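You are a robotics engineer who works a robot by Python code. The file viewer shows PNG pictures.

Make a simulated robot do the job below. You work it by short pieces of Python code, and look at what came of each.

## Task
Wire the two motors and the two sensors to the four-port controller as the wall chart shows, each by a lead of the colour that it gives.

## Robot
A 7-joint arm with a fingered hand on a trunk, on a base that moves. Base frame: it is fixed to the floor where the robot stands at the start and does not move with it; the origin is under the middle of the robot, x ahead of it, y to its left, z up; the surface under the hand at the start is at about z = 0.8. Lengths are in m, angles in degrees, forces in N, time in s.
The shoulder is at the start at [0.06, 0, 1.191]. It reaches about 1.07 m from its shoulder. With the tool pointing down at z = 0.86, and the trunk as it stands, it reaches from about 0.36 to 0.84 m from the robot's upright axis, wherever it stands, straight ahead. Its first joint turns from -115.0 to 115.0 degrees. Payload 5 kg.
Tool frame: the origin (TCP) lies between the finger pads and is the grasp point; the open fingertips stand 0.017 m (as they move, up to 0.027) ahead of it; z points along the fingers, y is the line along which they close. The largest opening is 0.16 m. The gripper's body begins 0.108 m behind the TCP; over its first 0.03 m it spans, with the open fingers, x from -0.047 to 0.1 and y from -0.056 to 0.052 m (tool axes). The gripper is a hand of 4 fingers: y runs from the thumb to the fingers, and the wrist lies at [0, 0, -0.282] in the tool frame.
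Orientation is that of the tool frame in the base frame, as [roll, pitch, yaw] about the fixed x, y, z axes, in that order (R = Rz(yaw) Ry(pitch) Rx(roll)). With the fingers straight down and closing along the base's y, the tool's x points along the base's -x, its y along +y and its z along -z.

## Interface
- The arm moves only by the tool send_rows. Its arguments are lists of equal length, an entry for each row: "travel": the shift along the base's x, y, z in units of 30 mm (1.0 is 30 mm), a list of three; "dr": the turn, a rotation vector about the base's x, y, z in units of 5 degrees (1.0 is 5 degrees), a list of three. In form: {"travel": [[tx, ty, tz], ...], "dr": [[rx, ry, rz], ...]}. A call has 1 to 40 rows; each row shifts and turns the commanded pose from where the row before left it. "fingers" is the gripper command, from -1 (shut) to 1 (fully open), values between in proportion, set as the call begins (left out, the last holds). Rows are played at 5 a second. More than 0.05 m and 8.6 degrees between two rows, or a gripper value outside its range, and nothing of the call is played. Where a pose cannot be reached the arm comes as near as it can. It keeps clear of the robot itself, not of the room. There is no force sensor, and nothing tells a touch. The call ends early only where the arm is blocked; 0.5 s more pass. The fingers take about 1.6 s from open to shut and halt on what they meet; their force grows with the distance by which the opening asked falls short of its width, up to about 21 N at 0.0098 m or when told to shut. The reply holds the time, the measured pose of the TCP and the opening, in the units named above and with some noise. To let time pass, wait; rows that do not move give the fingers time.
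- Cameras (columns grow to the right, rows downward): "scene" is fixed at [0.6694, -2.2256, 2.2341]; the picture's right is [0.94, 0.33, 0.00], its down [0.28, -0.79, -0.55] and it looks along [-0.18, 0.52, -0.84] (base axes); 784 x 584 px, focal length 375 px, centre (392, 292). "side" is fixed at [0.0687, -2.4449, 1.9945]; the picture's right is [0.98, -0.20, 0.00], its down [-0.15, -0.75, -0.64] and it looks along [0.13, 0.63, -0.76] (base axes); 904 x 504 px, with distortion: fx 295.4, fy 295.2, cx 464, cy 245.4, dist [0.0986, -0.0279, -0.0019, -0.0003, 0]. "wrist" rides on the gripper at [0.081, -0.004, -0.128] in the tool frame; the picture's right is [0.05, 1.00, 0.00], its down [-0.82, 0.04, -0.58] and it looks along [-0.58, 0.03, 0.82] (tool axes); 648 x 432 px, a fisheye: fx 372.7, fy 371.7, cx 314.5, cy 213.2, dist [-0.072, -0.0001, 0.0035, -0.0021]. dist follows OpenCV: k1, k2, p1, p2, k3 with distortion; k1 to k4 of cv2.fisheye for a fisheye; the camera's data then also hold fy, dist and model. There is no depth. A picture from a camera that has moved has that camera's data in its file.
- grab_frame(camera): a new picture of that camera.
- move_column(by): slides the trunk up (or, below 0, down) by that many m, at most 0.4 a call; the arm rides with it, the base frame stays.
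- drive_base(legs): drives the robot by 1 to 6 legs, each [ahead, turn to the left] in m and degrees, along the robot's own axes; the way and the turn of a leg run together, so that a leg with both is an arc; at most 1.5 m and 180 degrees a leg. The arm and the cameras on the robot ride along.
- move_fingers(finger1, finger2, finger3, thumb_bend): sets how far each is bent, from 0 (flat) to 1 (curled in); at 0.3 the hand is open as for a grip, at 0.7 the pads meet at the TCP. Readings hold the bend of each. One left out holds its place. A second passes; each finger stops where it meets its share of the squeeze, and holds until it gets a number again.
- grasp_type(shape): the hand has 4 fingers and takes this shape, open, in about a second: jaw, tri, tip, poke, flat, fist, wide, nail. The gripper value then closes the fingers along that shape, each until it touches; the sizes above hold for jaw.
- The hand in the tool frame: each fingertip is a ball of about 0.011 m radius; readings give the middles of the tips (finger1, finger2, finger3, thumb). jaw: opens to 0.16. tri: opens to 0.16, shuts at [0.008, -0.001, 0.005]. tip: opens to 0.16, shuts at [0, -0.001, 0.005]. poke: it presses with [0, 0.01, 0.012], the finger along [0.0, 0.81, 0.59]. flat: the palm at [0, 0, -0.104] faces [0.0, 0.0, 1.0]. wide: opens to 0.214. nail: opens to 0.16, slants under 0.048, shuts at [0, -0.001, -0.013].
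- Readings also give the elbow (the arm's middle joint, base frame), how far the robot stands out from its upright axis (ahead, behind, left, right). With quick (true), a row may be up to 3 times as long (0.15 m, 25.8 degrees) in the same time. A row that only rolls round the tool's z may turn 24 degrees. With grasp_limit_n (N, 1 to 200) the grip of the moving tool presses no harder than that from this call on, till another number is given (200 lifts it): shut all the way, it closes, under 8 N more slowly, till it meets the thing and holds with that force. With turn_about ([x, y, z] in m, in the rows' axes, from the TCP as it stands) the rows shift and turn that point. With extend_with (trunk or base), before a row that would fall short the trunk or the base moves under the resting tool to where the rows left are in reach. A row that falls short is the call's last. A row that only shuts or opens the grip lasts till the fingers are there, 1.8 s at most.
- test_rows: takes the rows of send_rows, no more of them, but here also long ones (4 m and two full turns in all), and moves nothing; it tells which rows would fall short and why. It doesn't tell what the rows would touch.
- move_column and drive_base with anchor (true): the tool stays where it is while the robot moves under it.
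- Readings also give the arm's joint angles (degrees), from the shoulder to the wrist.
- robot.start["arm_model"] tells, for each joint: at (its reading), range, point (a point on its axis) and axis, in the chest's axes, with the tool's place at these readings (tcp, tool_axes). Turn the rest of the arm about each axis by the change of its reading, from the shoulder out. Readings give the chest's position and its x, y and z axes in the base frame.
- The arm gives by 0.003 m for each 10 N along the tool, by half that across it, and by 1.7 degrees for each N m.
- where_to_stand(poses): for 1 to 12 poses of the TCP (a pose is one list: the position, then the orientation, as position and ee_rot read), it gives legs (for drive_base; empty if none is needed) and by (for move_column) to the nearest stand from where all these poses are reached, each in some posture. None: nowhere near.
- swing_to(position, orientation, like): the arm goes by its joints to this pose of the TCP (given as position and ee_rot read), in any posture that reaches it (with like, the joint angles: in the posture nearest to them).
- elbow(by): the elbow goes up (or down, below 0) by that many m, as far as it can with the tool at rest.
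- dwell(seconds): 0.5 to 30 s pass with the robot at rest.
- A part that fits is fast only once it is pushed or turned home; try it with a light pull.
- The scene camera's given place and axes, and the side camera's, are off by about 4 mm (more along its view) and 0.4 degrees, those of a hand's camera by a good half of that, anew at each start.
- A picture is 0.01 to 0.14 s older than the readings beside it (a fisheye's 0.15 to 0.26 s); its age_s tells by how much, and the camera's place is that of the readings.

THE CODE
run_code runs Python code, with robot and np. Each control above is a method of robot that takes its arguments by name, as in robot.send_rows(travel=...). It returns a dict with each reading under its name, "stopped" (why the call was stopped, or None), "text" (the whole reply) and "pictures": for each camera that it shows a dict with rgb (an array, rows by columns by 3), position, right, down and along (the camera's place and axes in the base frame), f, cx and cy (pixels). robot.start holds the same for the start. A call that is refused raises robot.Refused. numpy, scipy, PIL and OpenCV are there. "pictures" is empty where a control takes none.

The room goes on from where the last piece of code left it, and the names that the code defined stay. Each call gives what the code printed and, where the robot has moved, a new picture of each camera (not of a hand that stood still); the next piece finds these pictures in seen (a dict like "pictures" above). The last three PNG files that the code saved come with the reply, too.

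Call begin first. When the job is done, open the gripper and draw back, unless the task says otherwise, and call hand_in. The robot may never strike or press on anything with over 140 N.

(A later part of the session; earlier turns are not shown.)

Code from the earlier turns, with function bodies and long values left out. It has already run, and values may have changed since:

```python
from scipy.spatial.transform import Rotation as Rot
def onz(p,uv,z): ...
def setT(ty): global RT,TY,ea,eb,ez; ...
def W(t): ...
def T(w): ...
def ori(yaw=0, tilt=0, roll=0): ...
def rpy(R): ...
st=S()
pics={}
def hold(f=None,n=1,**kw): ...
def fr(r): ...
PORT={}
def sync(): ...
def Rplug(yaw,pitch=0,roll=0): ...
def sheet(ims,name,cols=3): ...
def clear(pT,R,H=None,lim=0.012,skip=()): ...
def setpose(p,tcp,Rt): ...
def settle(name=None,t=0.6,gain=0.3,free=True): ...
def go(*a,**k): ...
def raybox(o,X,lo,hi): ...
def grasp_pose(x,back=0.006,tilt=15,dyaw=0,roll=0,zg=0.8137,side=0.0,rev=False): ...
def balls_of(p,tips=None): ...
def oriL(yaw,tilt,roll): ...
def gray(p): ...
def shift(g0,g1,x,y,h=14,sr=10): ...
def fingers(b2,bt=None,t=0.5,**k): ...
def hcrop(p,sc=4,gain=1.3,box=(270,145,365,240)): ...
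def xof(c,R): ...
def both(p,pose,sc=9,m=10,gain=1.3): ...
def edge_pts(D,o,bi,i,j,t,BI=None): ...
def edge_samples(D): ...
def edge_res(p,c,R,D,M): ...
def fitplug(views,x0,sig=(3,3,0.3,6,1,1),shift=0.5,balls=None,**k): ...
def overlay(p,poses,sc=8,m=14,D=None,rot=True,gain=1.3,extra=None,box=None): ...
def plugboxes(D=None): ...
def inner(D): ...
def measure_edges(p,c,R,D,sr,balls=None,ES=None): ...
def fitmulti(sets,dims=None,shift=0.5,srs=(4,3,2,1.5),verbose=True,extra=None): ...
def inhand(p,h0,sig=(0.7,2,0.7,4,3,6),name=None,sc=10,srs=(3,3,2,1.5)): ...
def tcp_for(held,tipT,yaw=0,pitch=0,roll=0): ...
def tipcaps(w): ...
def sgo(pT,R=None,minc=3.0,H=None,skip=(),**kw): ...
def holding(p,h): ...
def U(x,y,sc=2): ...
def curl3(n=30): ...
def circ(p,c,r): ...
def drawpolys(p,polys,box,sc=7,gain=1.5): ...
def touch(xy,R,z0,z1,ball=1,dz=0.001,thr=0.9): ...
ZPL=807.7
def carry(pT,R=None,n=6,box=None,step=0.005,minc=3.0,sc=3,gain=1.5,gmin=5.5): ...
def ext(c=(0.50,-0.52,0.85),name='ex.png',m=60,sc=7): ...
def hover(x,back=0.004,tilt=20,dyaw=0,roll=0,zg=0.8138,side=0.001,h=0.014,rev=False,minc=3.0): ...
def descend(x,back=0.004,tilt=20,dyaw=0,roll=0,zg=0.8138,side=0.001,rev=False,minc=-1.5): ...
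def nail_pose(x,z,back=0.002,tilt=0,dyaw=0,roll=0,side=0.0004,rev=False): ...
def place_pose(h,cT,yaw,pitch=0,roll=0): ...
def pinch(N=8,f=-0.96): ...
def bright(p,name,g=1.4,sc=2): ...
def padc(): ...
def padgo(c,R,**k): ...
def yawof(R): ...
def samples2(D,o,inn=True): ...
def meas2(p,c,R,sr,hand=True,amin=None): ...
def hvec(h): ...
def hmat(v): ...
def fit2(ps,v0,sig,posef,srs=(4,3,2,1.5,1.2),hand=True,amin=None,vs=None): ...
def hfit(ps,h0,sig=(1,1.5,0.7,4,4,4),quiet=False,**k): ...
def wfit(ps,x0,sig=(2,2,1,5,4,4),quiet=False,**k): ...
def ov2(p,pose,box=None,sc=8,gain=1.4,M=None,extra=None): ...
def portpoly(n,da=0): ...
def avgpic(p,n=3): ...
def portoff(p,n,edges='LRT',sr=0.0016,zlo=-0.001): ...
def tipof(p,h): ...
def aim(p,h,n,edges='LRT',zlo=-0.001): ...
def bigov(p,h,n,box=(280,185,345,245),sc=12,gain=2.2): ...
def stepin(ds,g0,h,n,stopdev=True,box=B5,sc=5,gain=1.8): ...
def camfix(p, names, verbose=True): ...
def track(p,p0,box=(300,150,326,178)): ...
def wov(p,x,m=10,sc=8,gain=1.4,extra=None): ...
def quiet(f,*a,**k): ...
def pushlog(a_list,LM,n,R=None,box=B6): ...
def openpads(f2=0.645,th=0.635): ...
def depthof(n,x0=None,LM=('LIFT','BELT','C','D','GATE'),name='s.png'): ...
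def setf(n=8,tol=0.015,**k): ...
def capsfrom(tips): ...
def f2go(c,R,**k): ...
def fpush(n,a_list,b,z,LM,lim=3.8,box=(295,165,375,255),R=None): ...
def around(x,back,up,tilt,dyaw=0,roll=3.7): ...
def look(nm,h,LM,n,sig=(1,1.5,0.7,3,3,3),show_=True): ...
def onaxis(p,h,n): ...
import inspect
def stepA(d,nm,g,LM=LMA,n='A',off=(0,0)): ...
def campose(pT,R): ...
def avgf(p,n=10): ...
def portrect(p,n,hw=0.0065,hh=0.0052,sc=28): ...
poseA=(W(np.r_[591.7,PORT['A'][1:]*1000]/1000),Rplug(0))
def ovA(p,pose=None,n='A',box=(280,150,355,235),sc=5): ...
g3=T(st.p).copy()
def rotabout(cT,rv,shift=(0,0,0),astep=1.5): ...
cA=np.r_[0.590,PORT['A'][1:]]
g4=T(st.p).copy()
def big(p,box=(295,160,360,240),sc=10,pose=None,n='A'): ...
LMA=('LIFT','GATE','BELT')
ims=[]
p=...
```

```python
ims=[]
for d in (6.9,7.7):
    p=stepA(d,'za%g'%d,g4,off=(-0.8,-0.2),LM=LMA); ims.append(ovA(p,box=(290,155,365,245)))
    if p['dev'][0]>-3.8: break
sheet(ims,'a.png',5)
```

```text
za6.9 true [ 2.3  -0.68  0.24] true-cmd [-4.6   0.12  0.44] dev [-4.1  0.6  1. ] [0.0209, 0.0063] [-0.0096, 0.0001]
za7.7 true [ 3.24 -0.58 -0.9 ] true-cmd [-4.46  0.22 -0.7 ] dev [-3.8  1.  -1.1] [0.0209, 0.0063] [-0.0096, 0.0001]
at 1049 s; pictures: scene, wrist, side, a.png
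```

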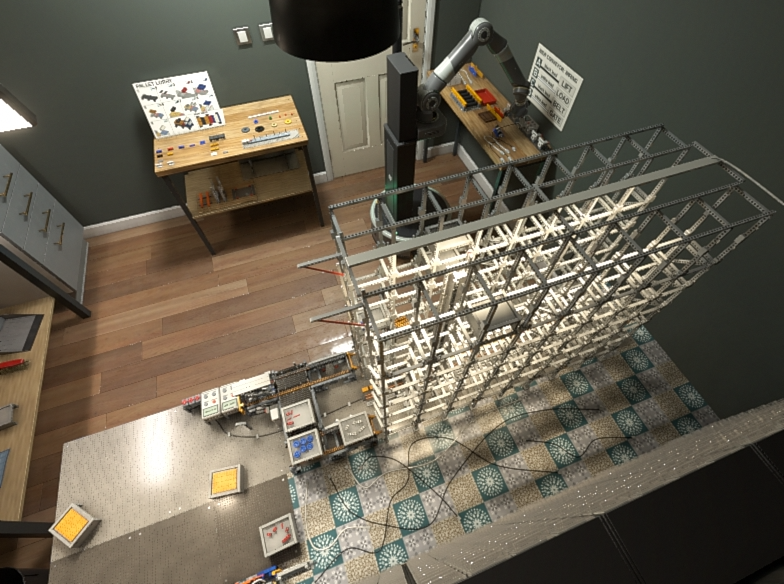

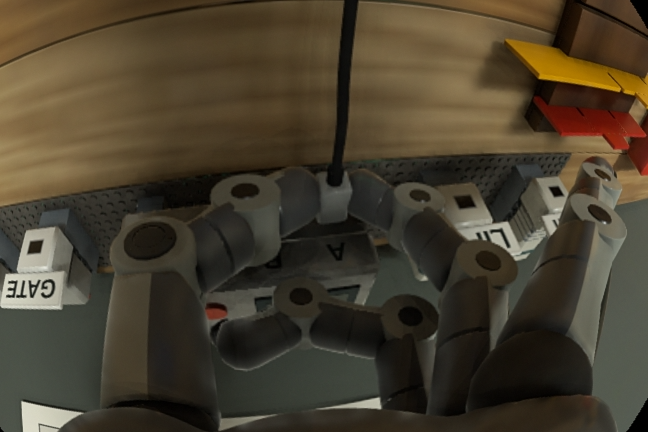

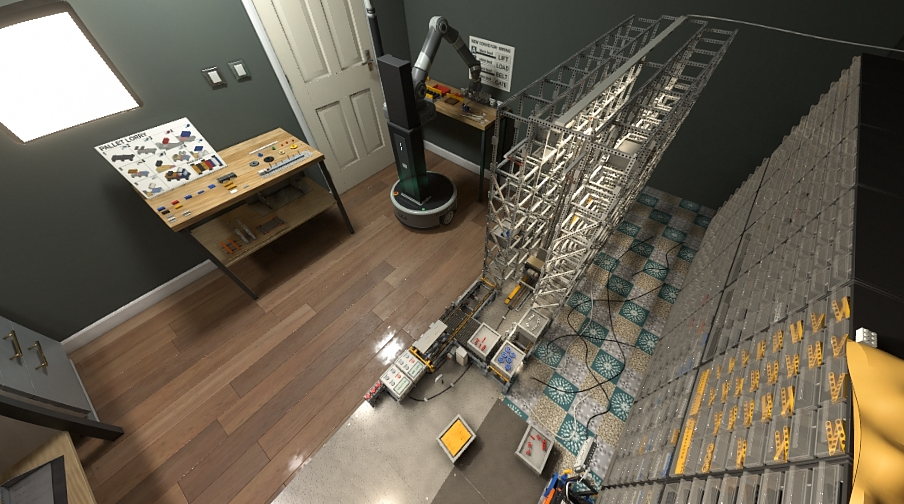

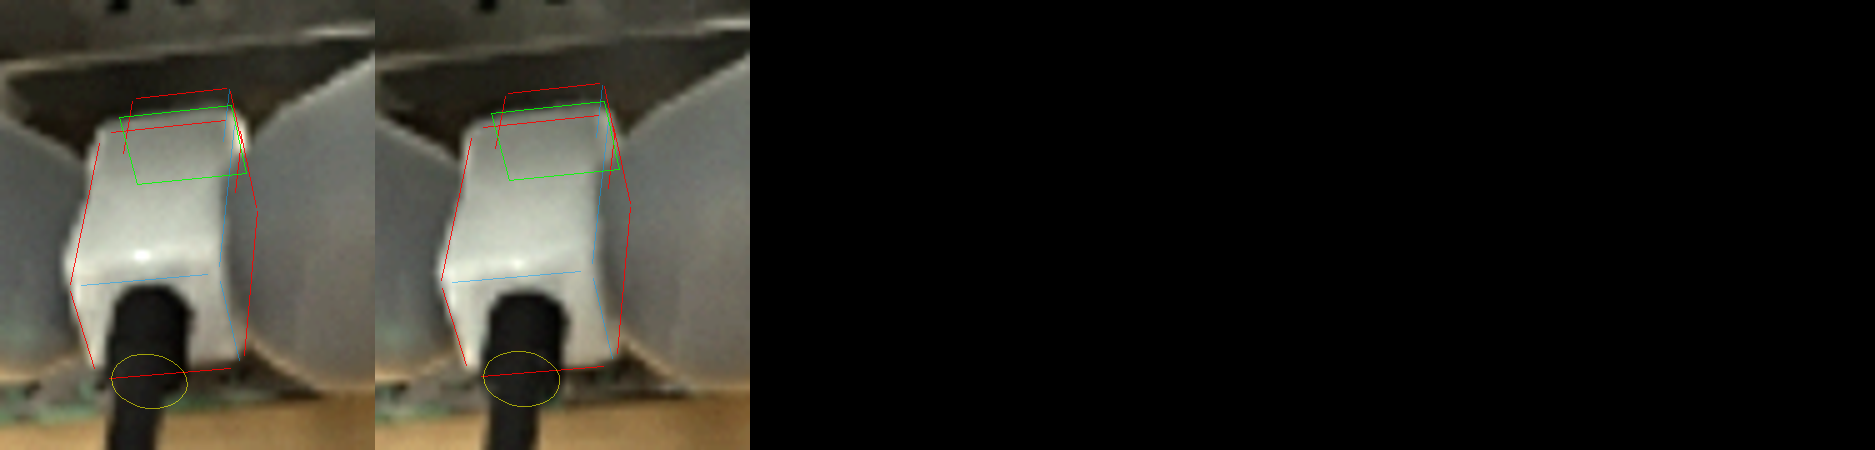

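```python
def boot_top(p,box=(318,172,350,200)):
    # sub-pixel image position of the dark boot (centre u, and its edge toward the plug's top)
    x0,y0,x1,y1=box; g=p['rgb'][y0:y1,x0:x1].astype(float).sum(2); hi=np.percentile(g,85); lo=g.min(); th=0.5*(hi+lo)
    k=np.argmin(g[:14].mean(0)); col=g[:,max(0,k-2):k+3].mean(1); j=np.where(col>th)[0]; j=j[j>3][0]
    return round(y0+j-1+(th-col[j-1])/(col[j]-col[j-1]),2)
ims=[]
for i,t in enumerate((0.5,4,8,8)):
    p=avgpic(quiet(settle,'cr%d'%i,gain=0,t=t),3); camfix(p,LMA,False)
    print(i,'true',np.round((T(p['tcp'])-g4)*1000,2),'dev',np.round(p['dev'],1),'boot',boot_top(p),p['tips'][1][1:],p['tips'][3][1:]); ims.append(ovA(p,box=(290,155,365,245)))
for k in ['z0','za0','za1','za2','za3','za4','za4.7','za5.4','za6.1','za6.9','za7.7']: print(k,boot_top(pics[k]),end='; ')
sheet(ims,'a.png',5)
```

```text
0 true [ 3.24 -0.57 -0.89] dev [-3.8  1.  -1.1] boot 185.22 [0.0209 0.0063] [-0.0096  0.0001]
1 true [ 4.39 -0.45 -1.12] dev [-3.7  0.9 -1. ] boot 185.3 [0.0209 0.0063] [-0.0096  0.0001]
2 true [ 4.51 -0.43 -1.11] dev [-3.5  1.  -1.1] boot 185.74 [0.0209 0.0063] [-0.0096  0.0001]
3 true [ 4.56 -0.75 -0.98] dev [-3.6  0.1 -0.9] boot 185.13 [0.0209 0.0063] [-0.0096  0.0001]
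z0 187.5; za0 187.52; za1 187.17; za2 186.95; za3 186.89; za4 186.94; za4.7 186.84; za5.4 186.02; za6.1 186.09; za6.9 186.38; za7.7 185.27;
at 1070 s; pictures: scene, wrist, side, a.png
```

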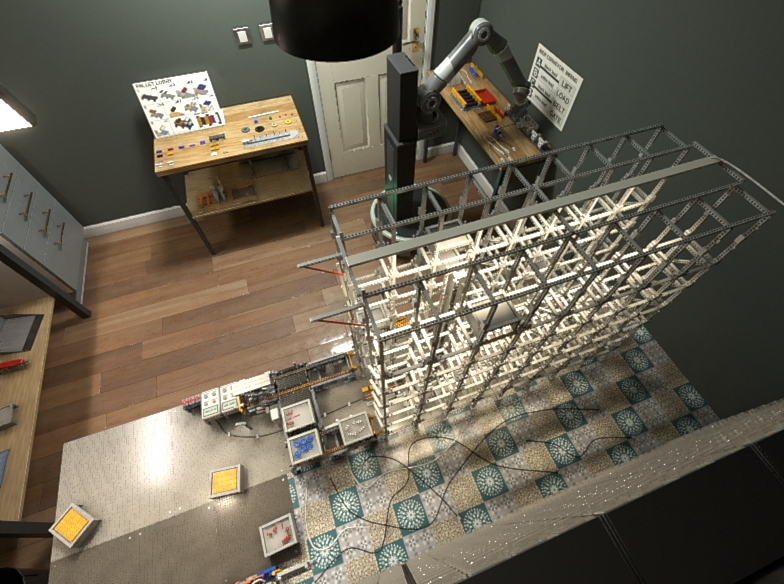

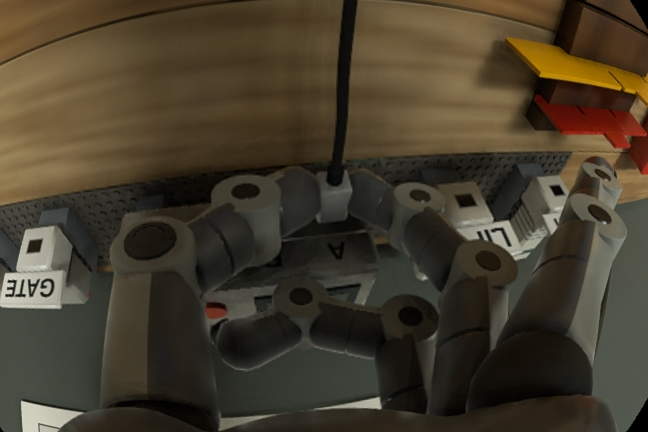

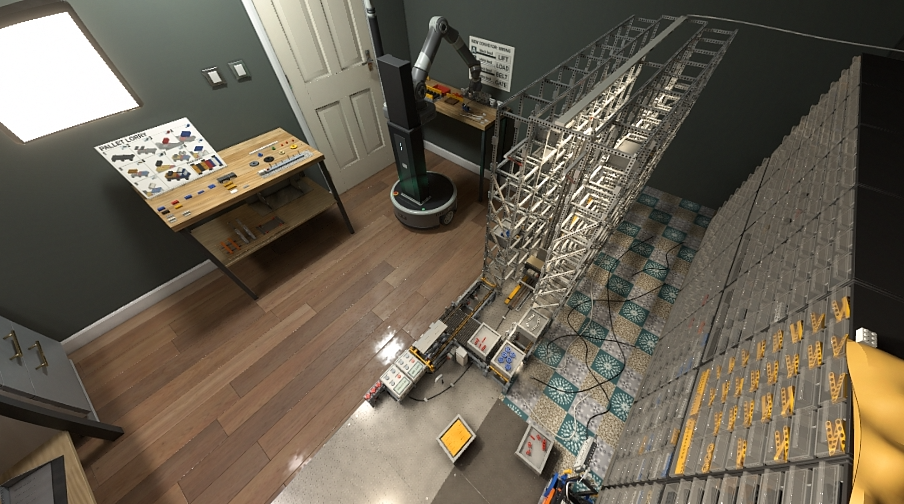

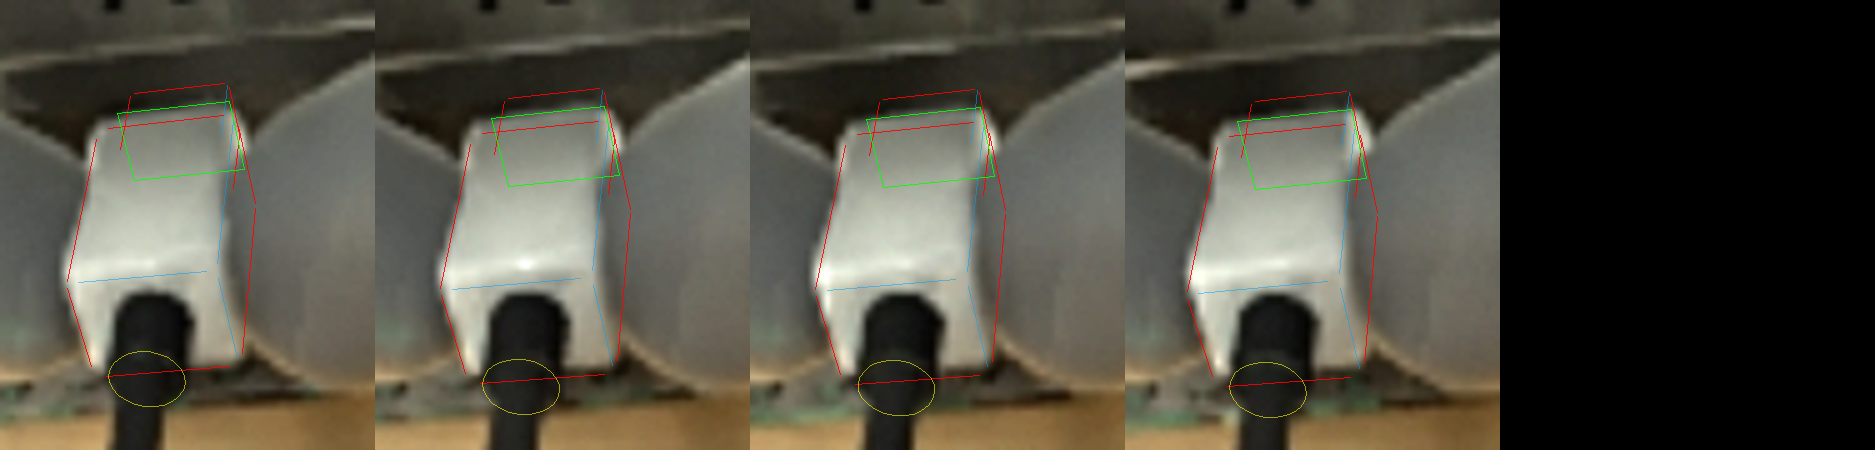

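```python
def stepB(d,nm,g,off=(0,0),t=2.0,LM=None):
    go(g+[d/1000,off[0]/1000,off[1]/1000],step=0.001); p=avgpic(quiet(settle,nm,gain=0,t=t),2); camfix(p,LM or LMA,False); tp=st.last['fingertips']
    print(nm,'true',np.round((T(p['tcp'])-g)*1000,2),'true-cmd',np.round(T(p['tcp']-st.p)*1000,2),'dev',np.round(p['dev'],1),tp[1][1:],tp[3][1:],'boot',boot_top(p),clear(T(p['tcp']),p['Rt'],capsfrom(tp),lim=0.005))
    return p
ims=[]
for d in (8.4,9.1,9.8):
    p=stepB(d,'zb%g'%d,g4,off=(-0.6,0.3)); ims.append(ovA(p,box=(290,155,365,245)))
sheet(ims,'a.png',5)
```

```text
zb8.4 true [ 4.2  -0.47 -0.19] true-cmd [-4.2   0.13 -0.49] dev [-4.   0.3  0.1] [0.0209, 0.0063] [-0.0087, 0.0] boot 186.05 {'f2/ctrl': 3.5, 'f3/ctrl': 4.9, 'th/ctrl': 3.3}
zb9.1 true [ 5.98 -0.41 -0.55] true-cmd [-3.12  0.19 -0.85] dev [-3.3  0.5 -0.8] [0.0209, 0.0063] [-0.0087, 0.0] boot 185.74 {'f2/ctrl': 1.7, 'f3/ctrl': 4.5, 'th/ctrl': 1.5}
zb9.8 true [ 6.08 -0.7  -0.25] true-cmd [-3.72 -0.1  -0.55] dev [-3.9 -0.4 -0.7] [0.0209, 0.0063] [-0.0087, 0.0] boot 185.85 {'f2/ctrl': 1.6, 'f3/ctrl': 4.8, 'th/ctrl': 1.4}
at 1077 s; pictures: scene, wrist, side, a.png
```

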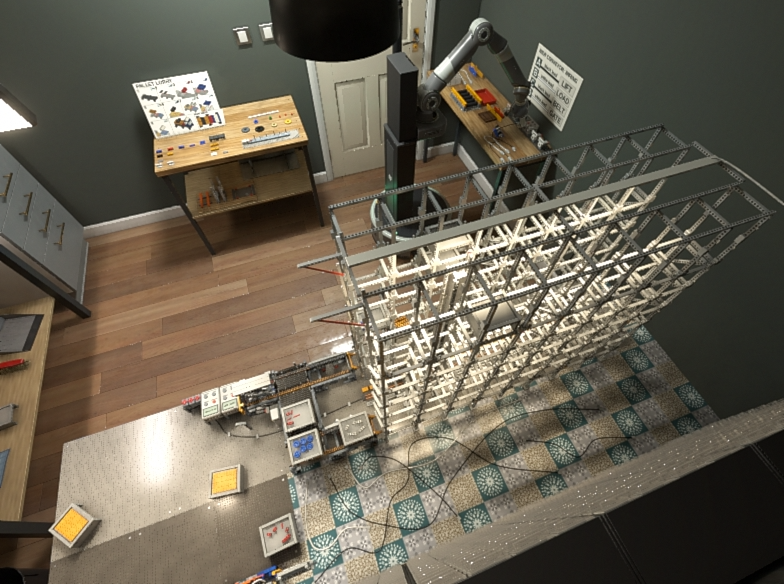

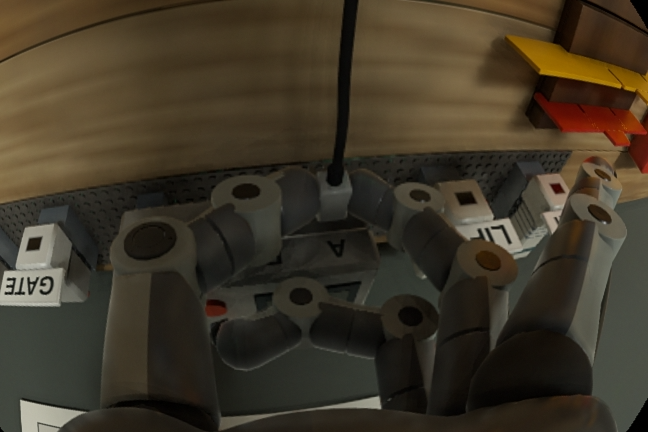

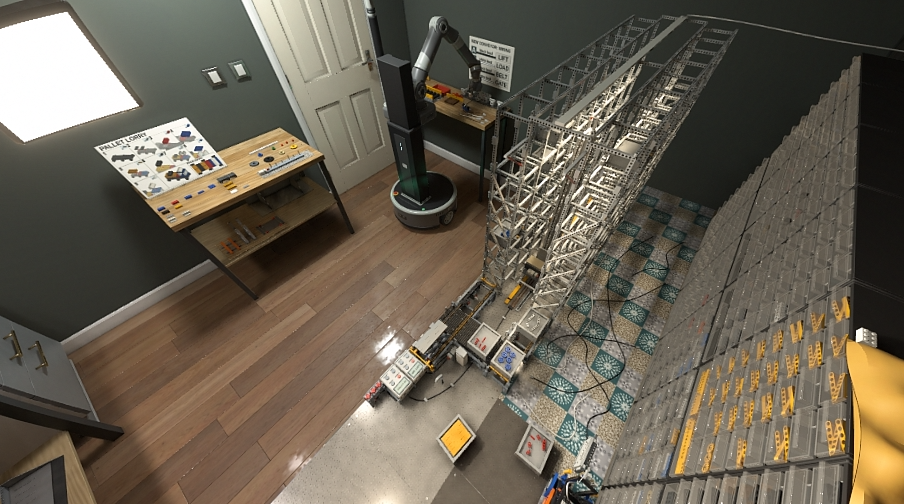

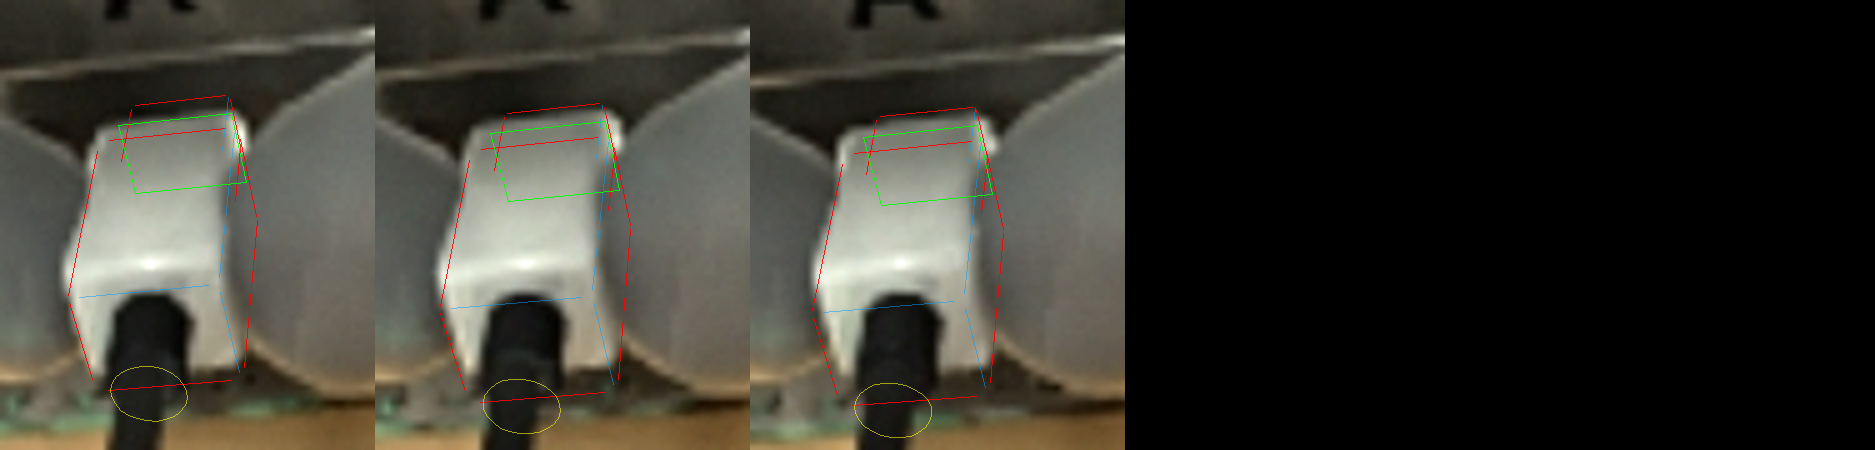

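```python
ims=[]
poseA=(W(np.r_[595.4,PORT['A'][1:]*1000]/1000),Rplug(0))
for d,t in ((10.5,2.0),(8.3,0.7),(6.5,0.7),(5.3,1.0),(4.3,1.5)):
    p=stepB(d,'zc%g'%d,g4,off=(-0.6,0.3),t=t); ims.append(ovA(p,box=(290,155,365,245)))
sheet(ims,'a.png',5)
```

```text
zc10.5 true [ 7.2  -0.39 -0.36] true-cmd [-3.3   0.21 -0.66] dev [-3.8  0.6 -0.8] [0.0209, 0.0063] [-0.0087, 0.0] boot 185.97 {'f2/ctrl': 0.5, 'f3/ctrl': 4.7, 'th/ctrl': 0.3}
zc8.3 true [ 6.18 -0.5  -0.1 ] true-cmd [-2.12  0.1  -0.4 ] dev [-1.8  0.5 -0.4] [0.0209, 0.0063] [-0.0087, -0.0001] boot 185.84 {'f2/ctrl': 1.4, 'th/ctrl': 1.4}
zc6.5 true [ 5.5  -0.75 -0.08] true-cmd [-1.   -0.15 -0.38] dev [-0.4  0.3 -0.5] [0.0209, 0.0063] [-0.0095, 0.0007] boot 185.5 {'f2/ctrl': 2.1, 'th/ctrl': 1.8}
zc5.3 true [ 5.04 -0.8   0.09] true-cmd [-0.26 -0.2  -0.21] dev [ 1.   0.  -0.2] [0.0209, 0.0063] [-0.0093, -0.0002] boot 185.78 {'f2/ctrl': 2.5, 'th/ctrl': 2.5}
zc4.3 true [ 4.57 -0.73  0.53] true-cmd [ 0.27 -0.13  0.23] dev [ 1.3  0.2 -0.1] [0.0209, 0.0063] [-0.0087, 0.0009] boot 186.01 {'f2/ctrl': 3.0, 'th/ctrl': 2.7}
at 1086 s; pictures: scene, wrist, side, a.png
```

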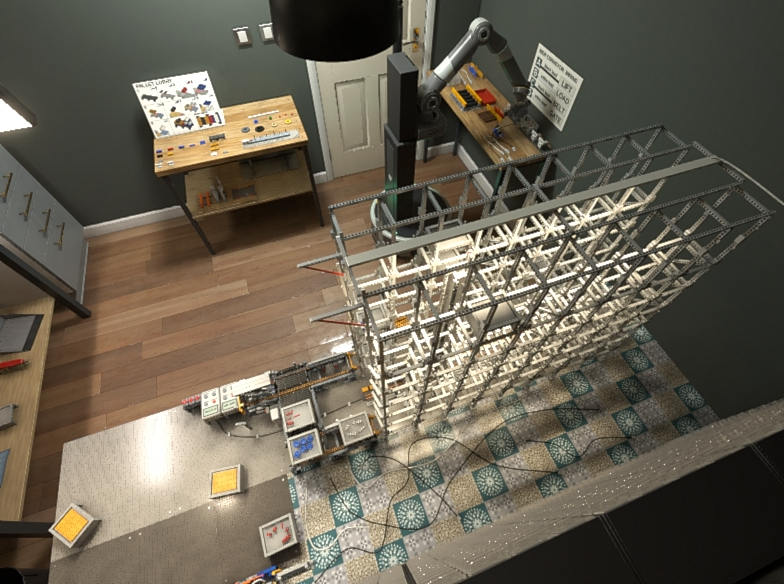

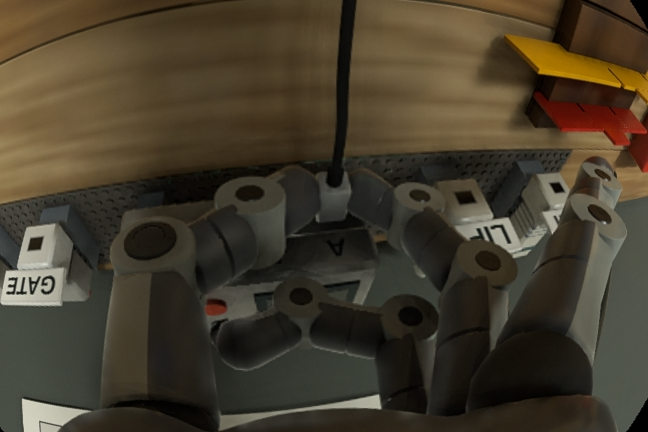

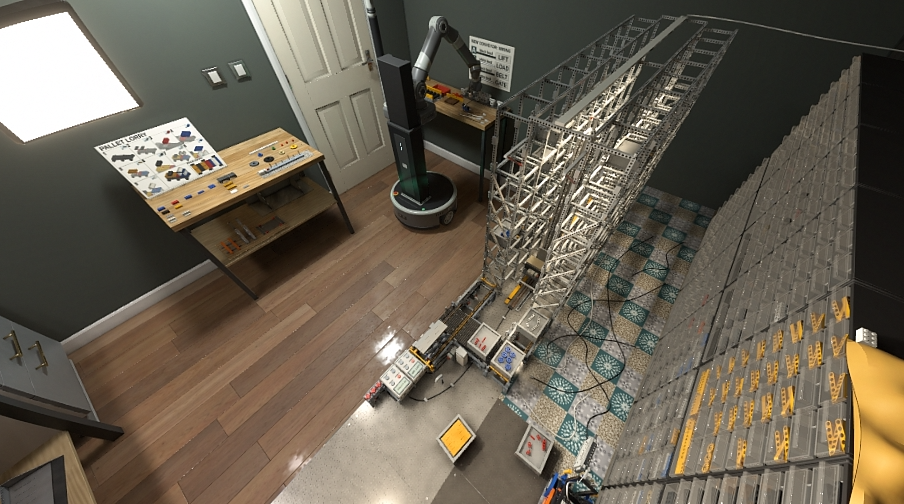

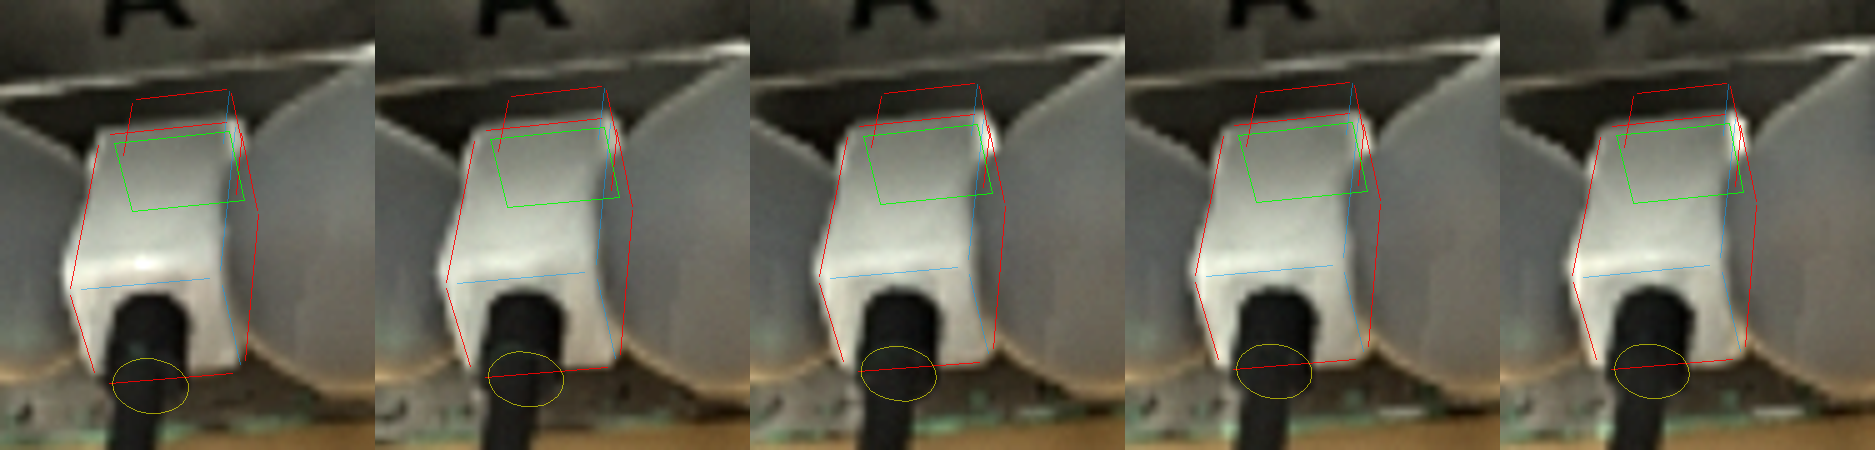

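```python
ims=[]
for d,t in ((3.3,1.5),(2.4,2.5),(6.4,0.7)):
    p=stepB(d,'zd%g'%d,g4,off=(-0.6,0.3),t=t); ims.append(ovA(p,box=(290,155,365,245)))
sheet(ims,'a.png',5)
```

```text
zd3.3 true [ 4.16 -0.81  0.23] true-cmd [ 0.86 -0.21 -0.07] dev [ 1.4  0.  -0.5] [0.0209, 0.0063] [-0.0087, 0.0009] boot 185.99 {'f2/ctrl': 3.4, 'th/ctrl': 3.1}
zd2.4 true [ 3.31 -0.8   0.47] true-cmd [ 0.91 -0.2   0.17] dev [ 2.  -0.5  0.5] [0.0209, 0.0063] [-0.0087, 0.0009] boot 186.04 {'f2/ctrl': 4.3, 'th/ctrl': 3.9}
zd6.4 true [ 4.05 -0.64  0.12] true-cmd [-2.35 -0.04 -0.18] dev [-2.7 -0.3  0.4] [0.0209, 0.0063] [-0.0091, -0.0002] boot 185.08 {'f2/ctrl': 3.5, 'th/ctrl': 3.5}
at 1093 s; pictures: scene, wrist, side, a.png
```

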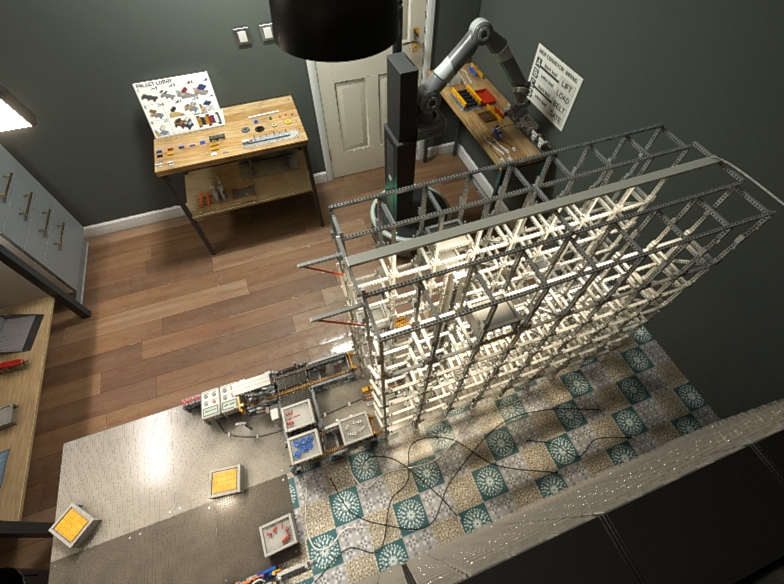

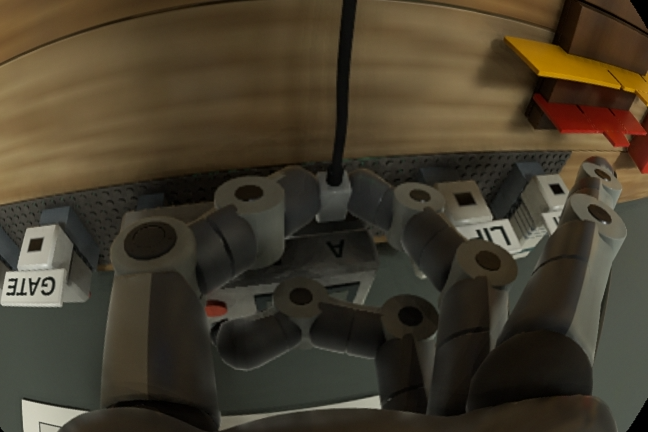

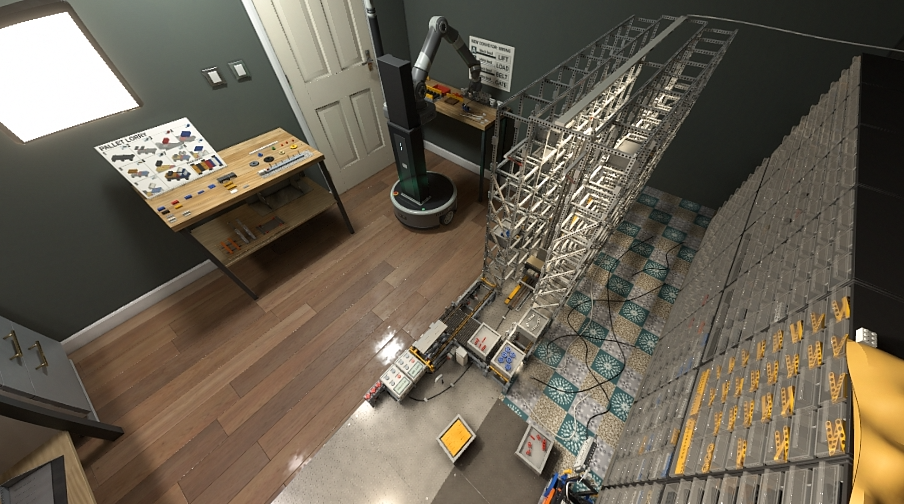

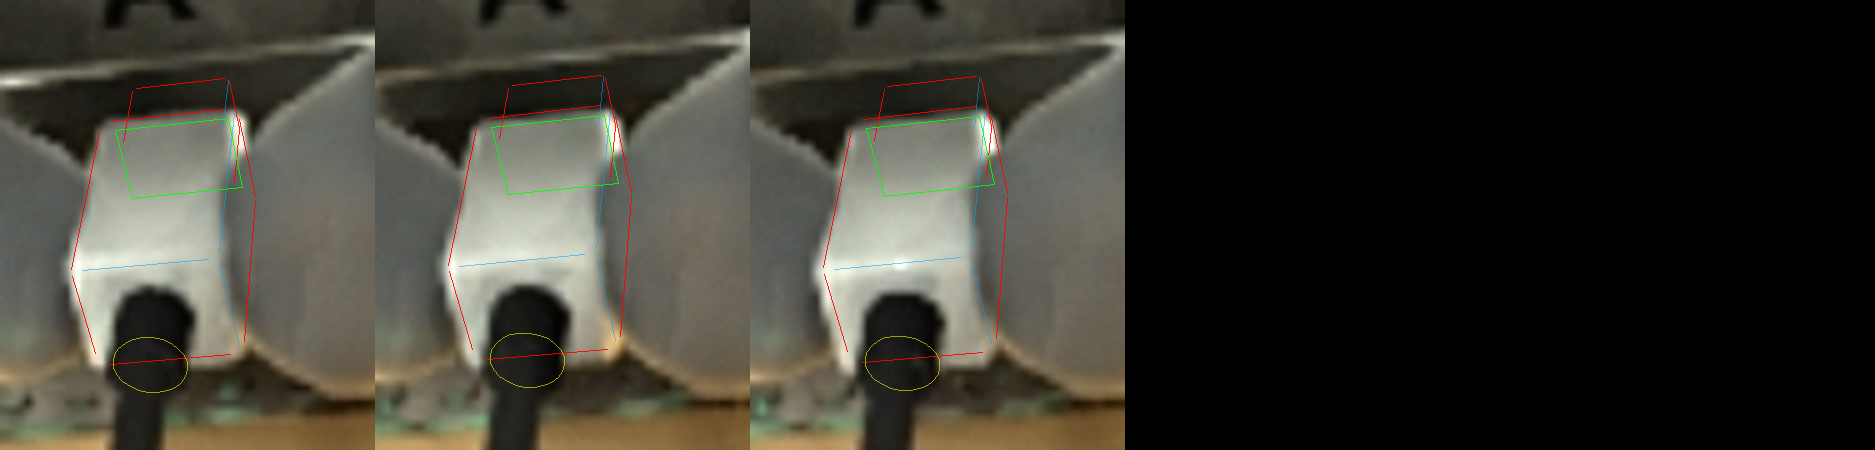

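```python
ims=[]
for d,t in ((8.4,1.5),(9.4,2),(10.3,2),(11.0,3),(7.0,0.7)):
    p=stepB(d,'ze%g'%d,g4,off=(-0.6,0.3),t=t); ims.append(ovA(p,box=(290,155,365,245)))
sheet(ims,'a.png',5)
r=openpads(); fr(r)
go(T(st.p)+[-0.004,0.005,0.003],step=0.003)
xA=depthof('A')
```

```text
ze8.4 true [ 5.44 -0.75 -0.31] true-cmd [-2.96 -0.15 -0.61] dev [-3.  -0.1 -0.3] [0.0209, 0.0063] [-0.0091, -0.0002] boot 185.81 {'f2/ctrl': 2.2, 'f3/ctrl': 4.8, 'th/ctrl': 2.1}
ze9.4 true [ 7.73  0.76 -0.84] true-cmd [-1.67  1.36 -1.14] dev [-2.7  0.5  0.4] [0.0209, 0.0063] [-0.0091, -0.0002] boot 186.02 {'f2/ctrl': -0.1, 'f3/ctrl': 4.2, 'th/ctrl': -0.2}
ze10.3 true [ 7.03 -0.69 -0.28] true-cmd [-3.27 -0.09 -0.58] dev [-3.7  0.1 -0.2] [0.0209, 0.0063] [-0.0091, -0.0002] boot 185.09 {'f2/ctrl': 0.7, 'f3/ctrl': 4.8, 'th/ctrl': 0.5}
ze11 true [ 6.22 -0.91 -0.4 ] true-cmd [-4.78 -0.31 -0.7 ] dev [-4.4  0.1 -0.2] [0.0209, 0.0063] [-0.0091, -0.0002] boot 185.04 {'f2/ctrl': 1.5, 'f3/ctrl': 4.7, 'th/ctrl': 1.3}
ze7 true [ 5.74 -0.44  0.24] true-cmd [-1.26  0.16 -0.06] dev [-1.4  0.4 -0.1] [0.0209, 0.0063] [-0.0091, -0.0002] boot 185.8 {'f2/ctrl': 1.9, 'th/ctrl': 1.8}
w 0.1444 bend [0.0, 0.64, 1.0, 0.62] tips [[0.0294, 0.1285, -0.0187], [0.0004, 0.0225, 0.006], [-0.0301, -0.0251, -0.0529], [0.0003, -0.0266, 0.0031]] None
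clear {'f2/ctrl': 4.7, 'th/ctrl': 3.6}
clear {'th/ctrl': 7.6}
   cam shift [-0.81  0.13 -0.2 ] true-cmd [-1.24  0.33 -0.41] res 0.21
   cam shift [-0.23 -0.41  0.4 ] true-cmd [-0.49 -0.35  0.49] res 0.82
A [ 595.05 -370.17  836.82    0.04   -0.34   -3.32] depth 7.73
at 1114 s; pictures: scene, wrist, side, a.png, s.png
```

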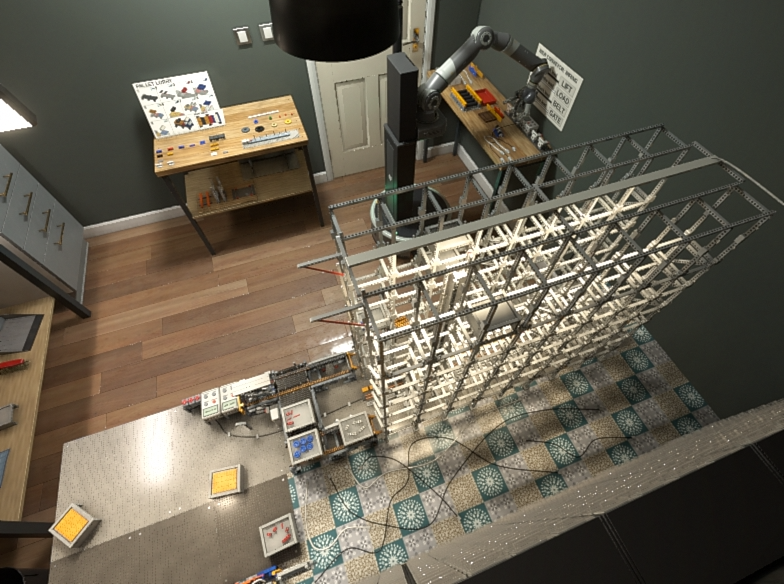

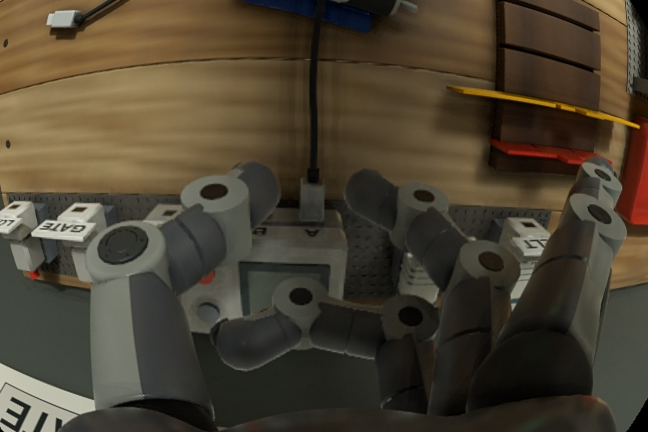

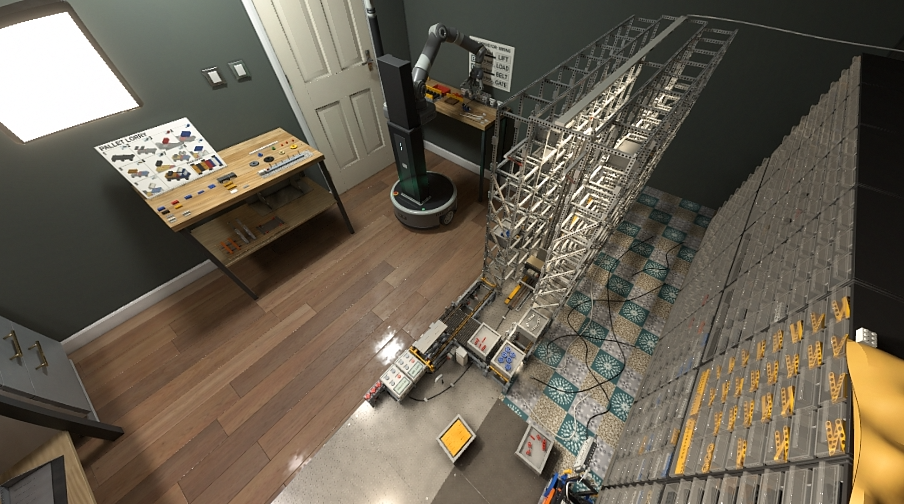

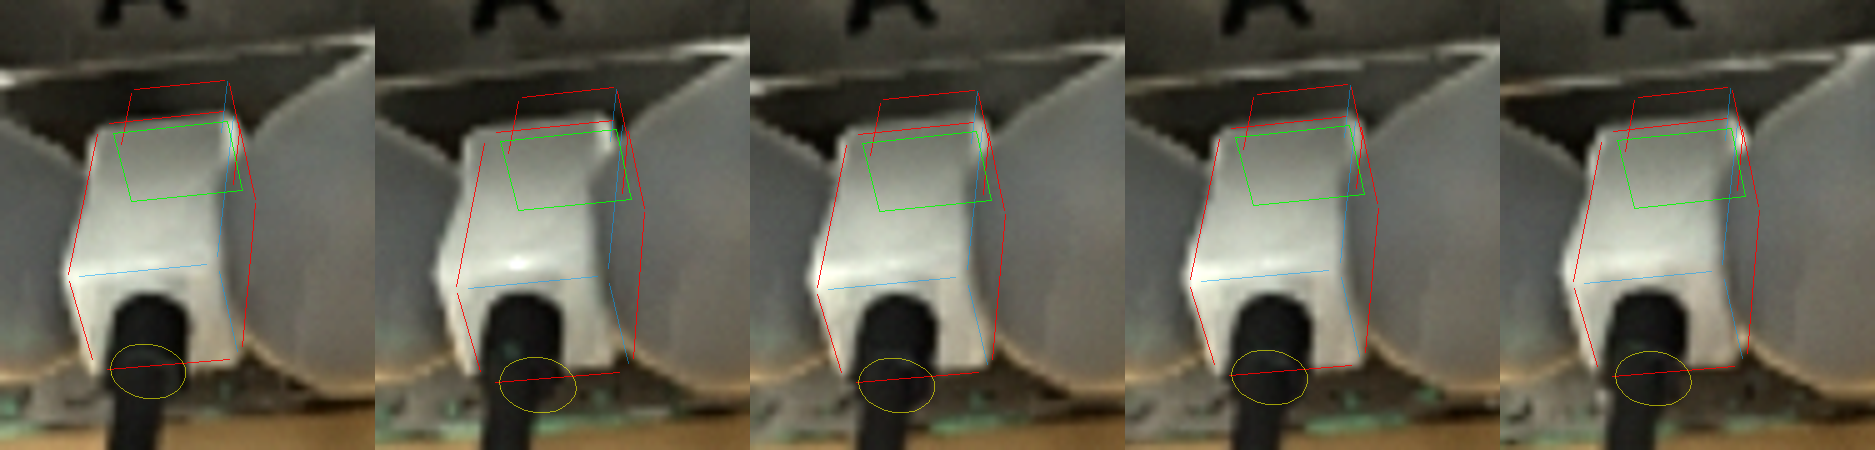

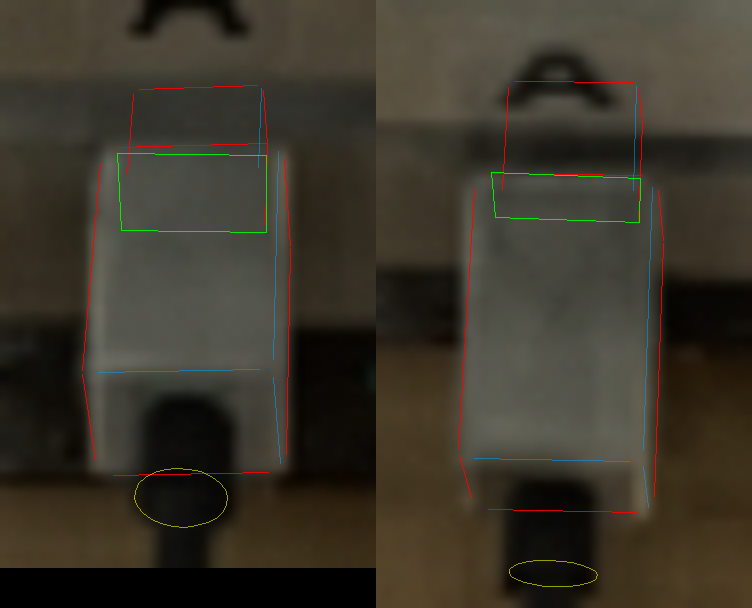

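```python
sgo([0.55,-0.38,0.93],ori(0,0,0),step=0.02,minc=3)
sgo([0.46,-0.47,0.97],ori(-30,0,0),step=0.03,minc=5)
print(st.last['joint angles'])
r=robot.grasp_type(shape='tip'); st.last=r; r=hold(-0.70,4,grasp_limit_n=7); fr(r)
sgo([0.44,-0.56,0.95],ori(-85,0,0),step=0.03,minc=5)
p=avgpic(settle('b0'),2); bright(p,'a.png')
```

```text
[-16.2, 23.5, -43.3, 106.9, -142.5, -66.7, 104.0]
w 0.0237 bend [0.02, 0.64, 0.02, 0.64] tips [[0.0295, 0.1232, -0.0129], [-0.0004, 0.0217, 0.0067], [-0.0299, 0.1243, -0.0136], [0.0004, -0.0244, 0.0041]] None
b0 T [ 0.4397 -0.5605  0.9503] dev [-0.6 -1.1  0.6] rot [-0.1  0.2 -0. ] f2 [-0.0004, 0.0217, 0.0067] th [0.0004, -0.0244, 0.0041] J [-12, 32, -53, 104, -132, -69, 143]
at 1124 s; pictures: scene, wrist, side, a.png
```

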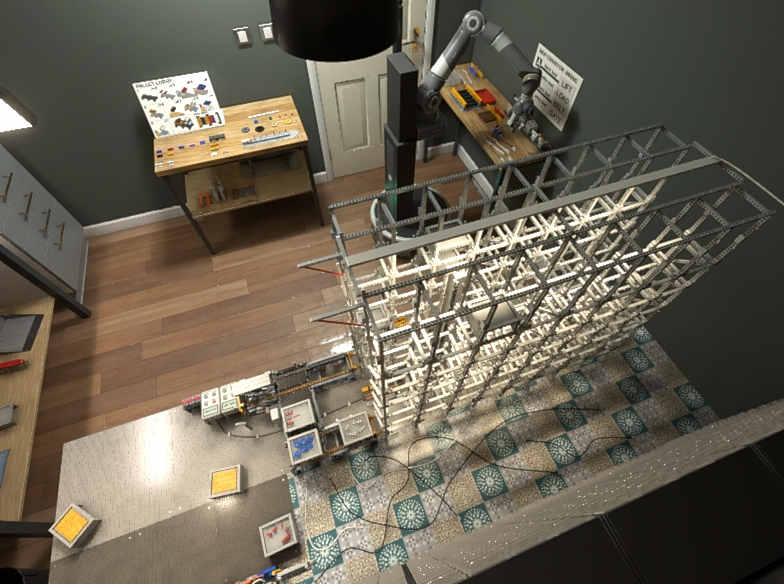

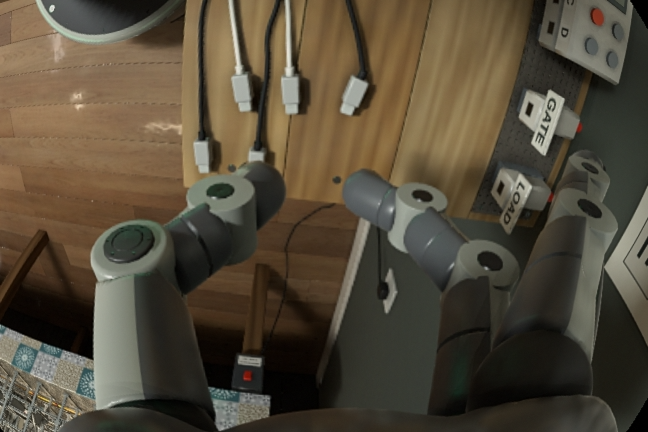

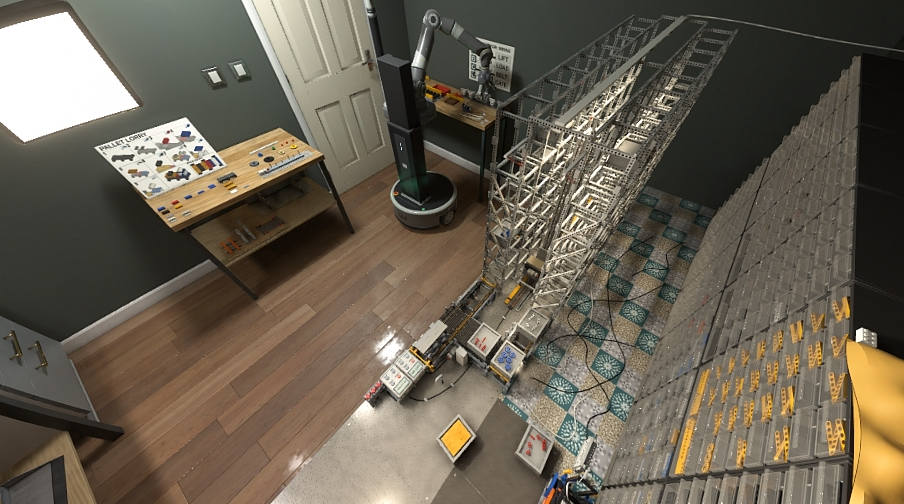

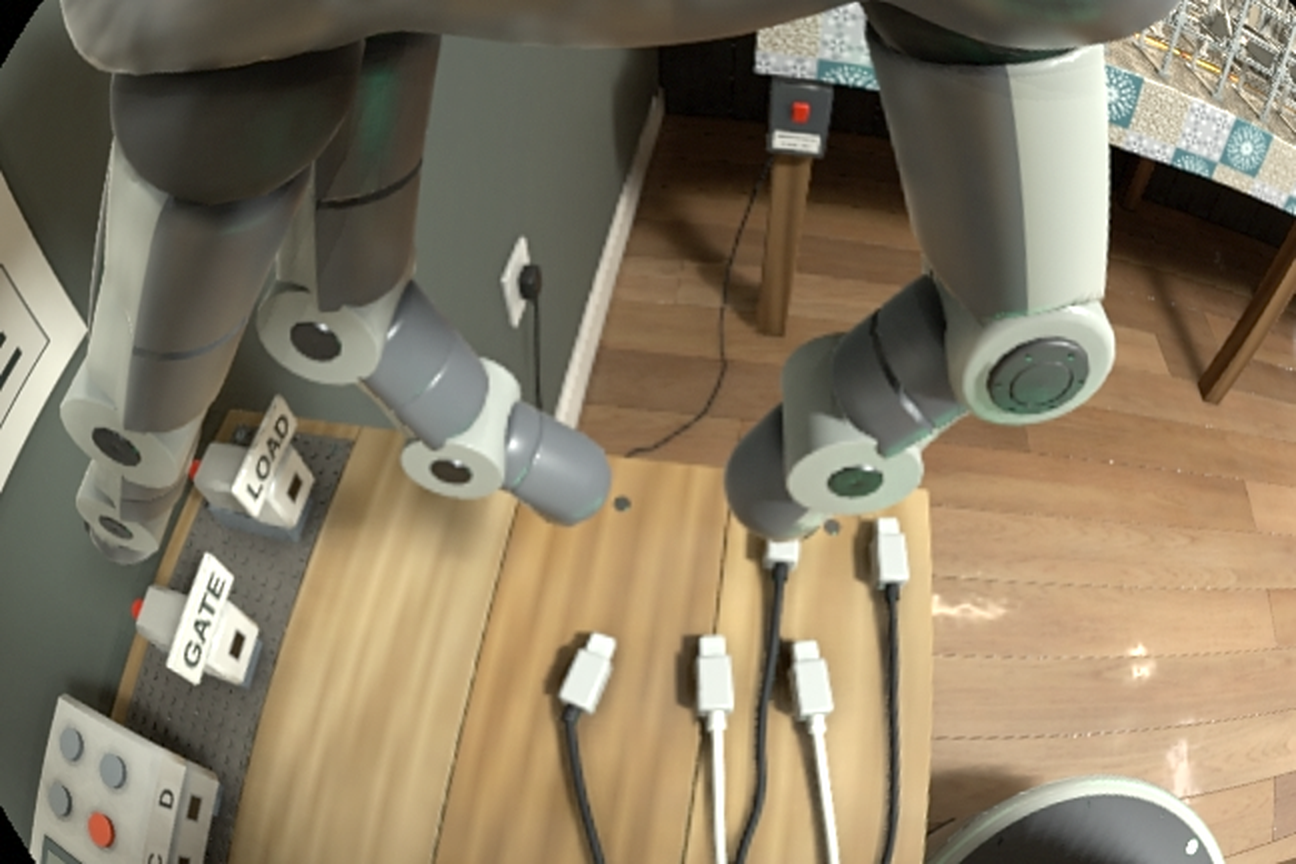

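```python
p=pics['b0']
def rough(p,uv,yaw):
    c=T(onz(p,np.array(uv,float),0.8105)); return fitplug([p],[c[0]*1000,c[1]*1000,ZPL,yaw,0,0],sig=(3,3,0.05,10,0.05,0.05),shift=0.01,balls=balls_of(p))
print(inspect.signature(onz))
xP1=rough(p,(354,92),-110); xW1=rough(p,(290,91),-82); xW2=rough(p,(242,88),-80); xK2=rough(p,(203,152),-88)
for x in (xP1,xW1,xW2,xK2): print(np.round(x,1))
sheet([wov(p,x,m=8,sc=7,gain=1.0) for x in (xP1,xW1,xW2,xK2)],'a.png',4)
sgo([0.33,-0.48,1.06],ori(-60,0,0),step=0.04,minc=5)
R=ori(-60,0,0)
r=robot.swing_to(position=list(W([0.33,-0.48,1.06])),orientation=list(rpy(R)),like=[40,45,40,105,-40,50,-30]); st.last=r; print(r['stopped'],r['joint angles'],T(r['position'])); st.moved=True
```

```text
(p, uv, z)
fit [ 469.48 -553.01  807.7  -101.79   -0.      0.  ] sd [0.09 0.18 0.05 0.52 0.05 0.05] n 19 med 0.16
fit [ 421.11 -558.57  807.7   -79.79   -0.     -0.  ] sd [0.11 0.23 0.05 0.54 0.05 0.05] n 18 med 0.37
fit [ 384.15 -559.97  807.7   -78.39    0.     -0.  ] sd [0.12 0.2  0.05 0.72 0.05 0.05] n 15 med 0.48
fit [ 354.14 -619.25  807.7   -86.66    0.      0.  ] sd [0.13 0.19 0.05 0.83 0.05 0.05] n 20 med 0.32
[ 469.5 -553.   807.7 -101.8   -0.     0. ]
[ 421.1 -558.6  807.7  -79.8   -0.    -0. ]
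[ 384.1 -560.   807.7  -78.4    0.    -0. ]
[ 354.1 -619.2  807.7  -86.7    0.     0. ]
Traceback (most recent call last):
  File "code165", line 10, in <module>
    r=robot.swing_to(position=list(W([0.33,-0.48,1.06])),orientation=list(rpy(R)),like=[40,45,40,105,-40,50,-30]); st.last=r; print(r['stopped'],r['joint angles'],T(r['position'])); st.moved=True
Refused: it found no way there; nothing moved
at 1125 s; pictures: scene, wrist, side, a.png
```

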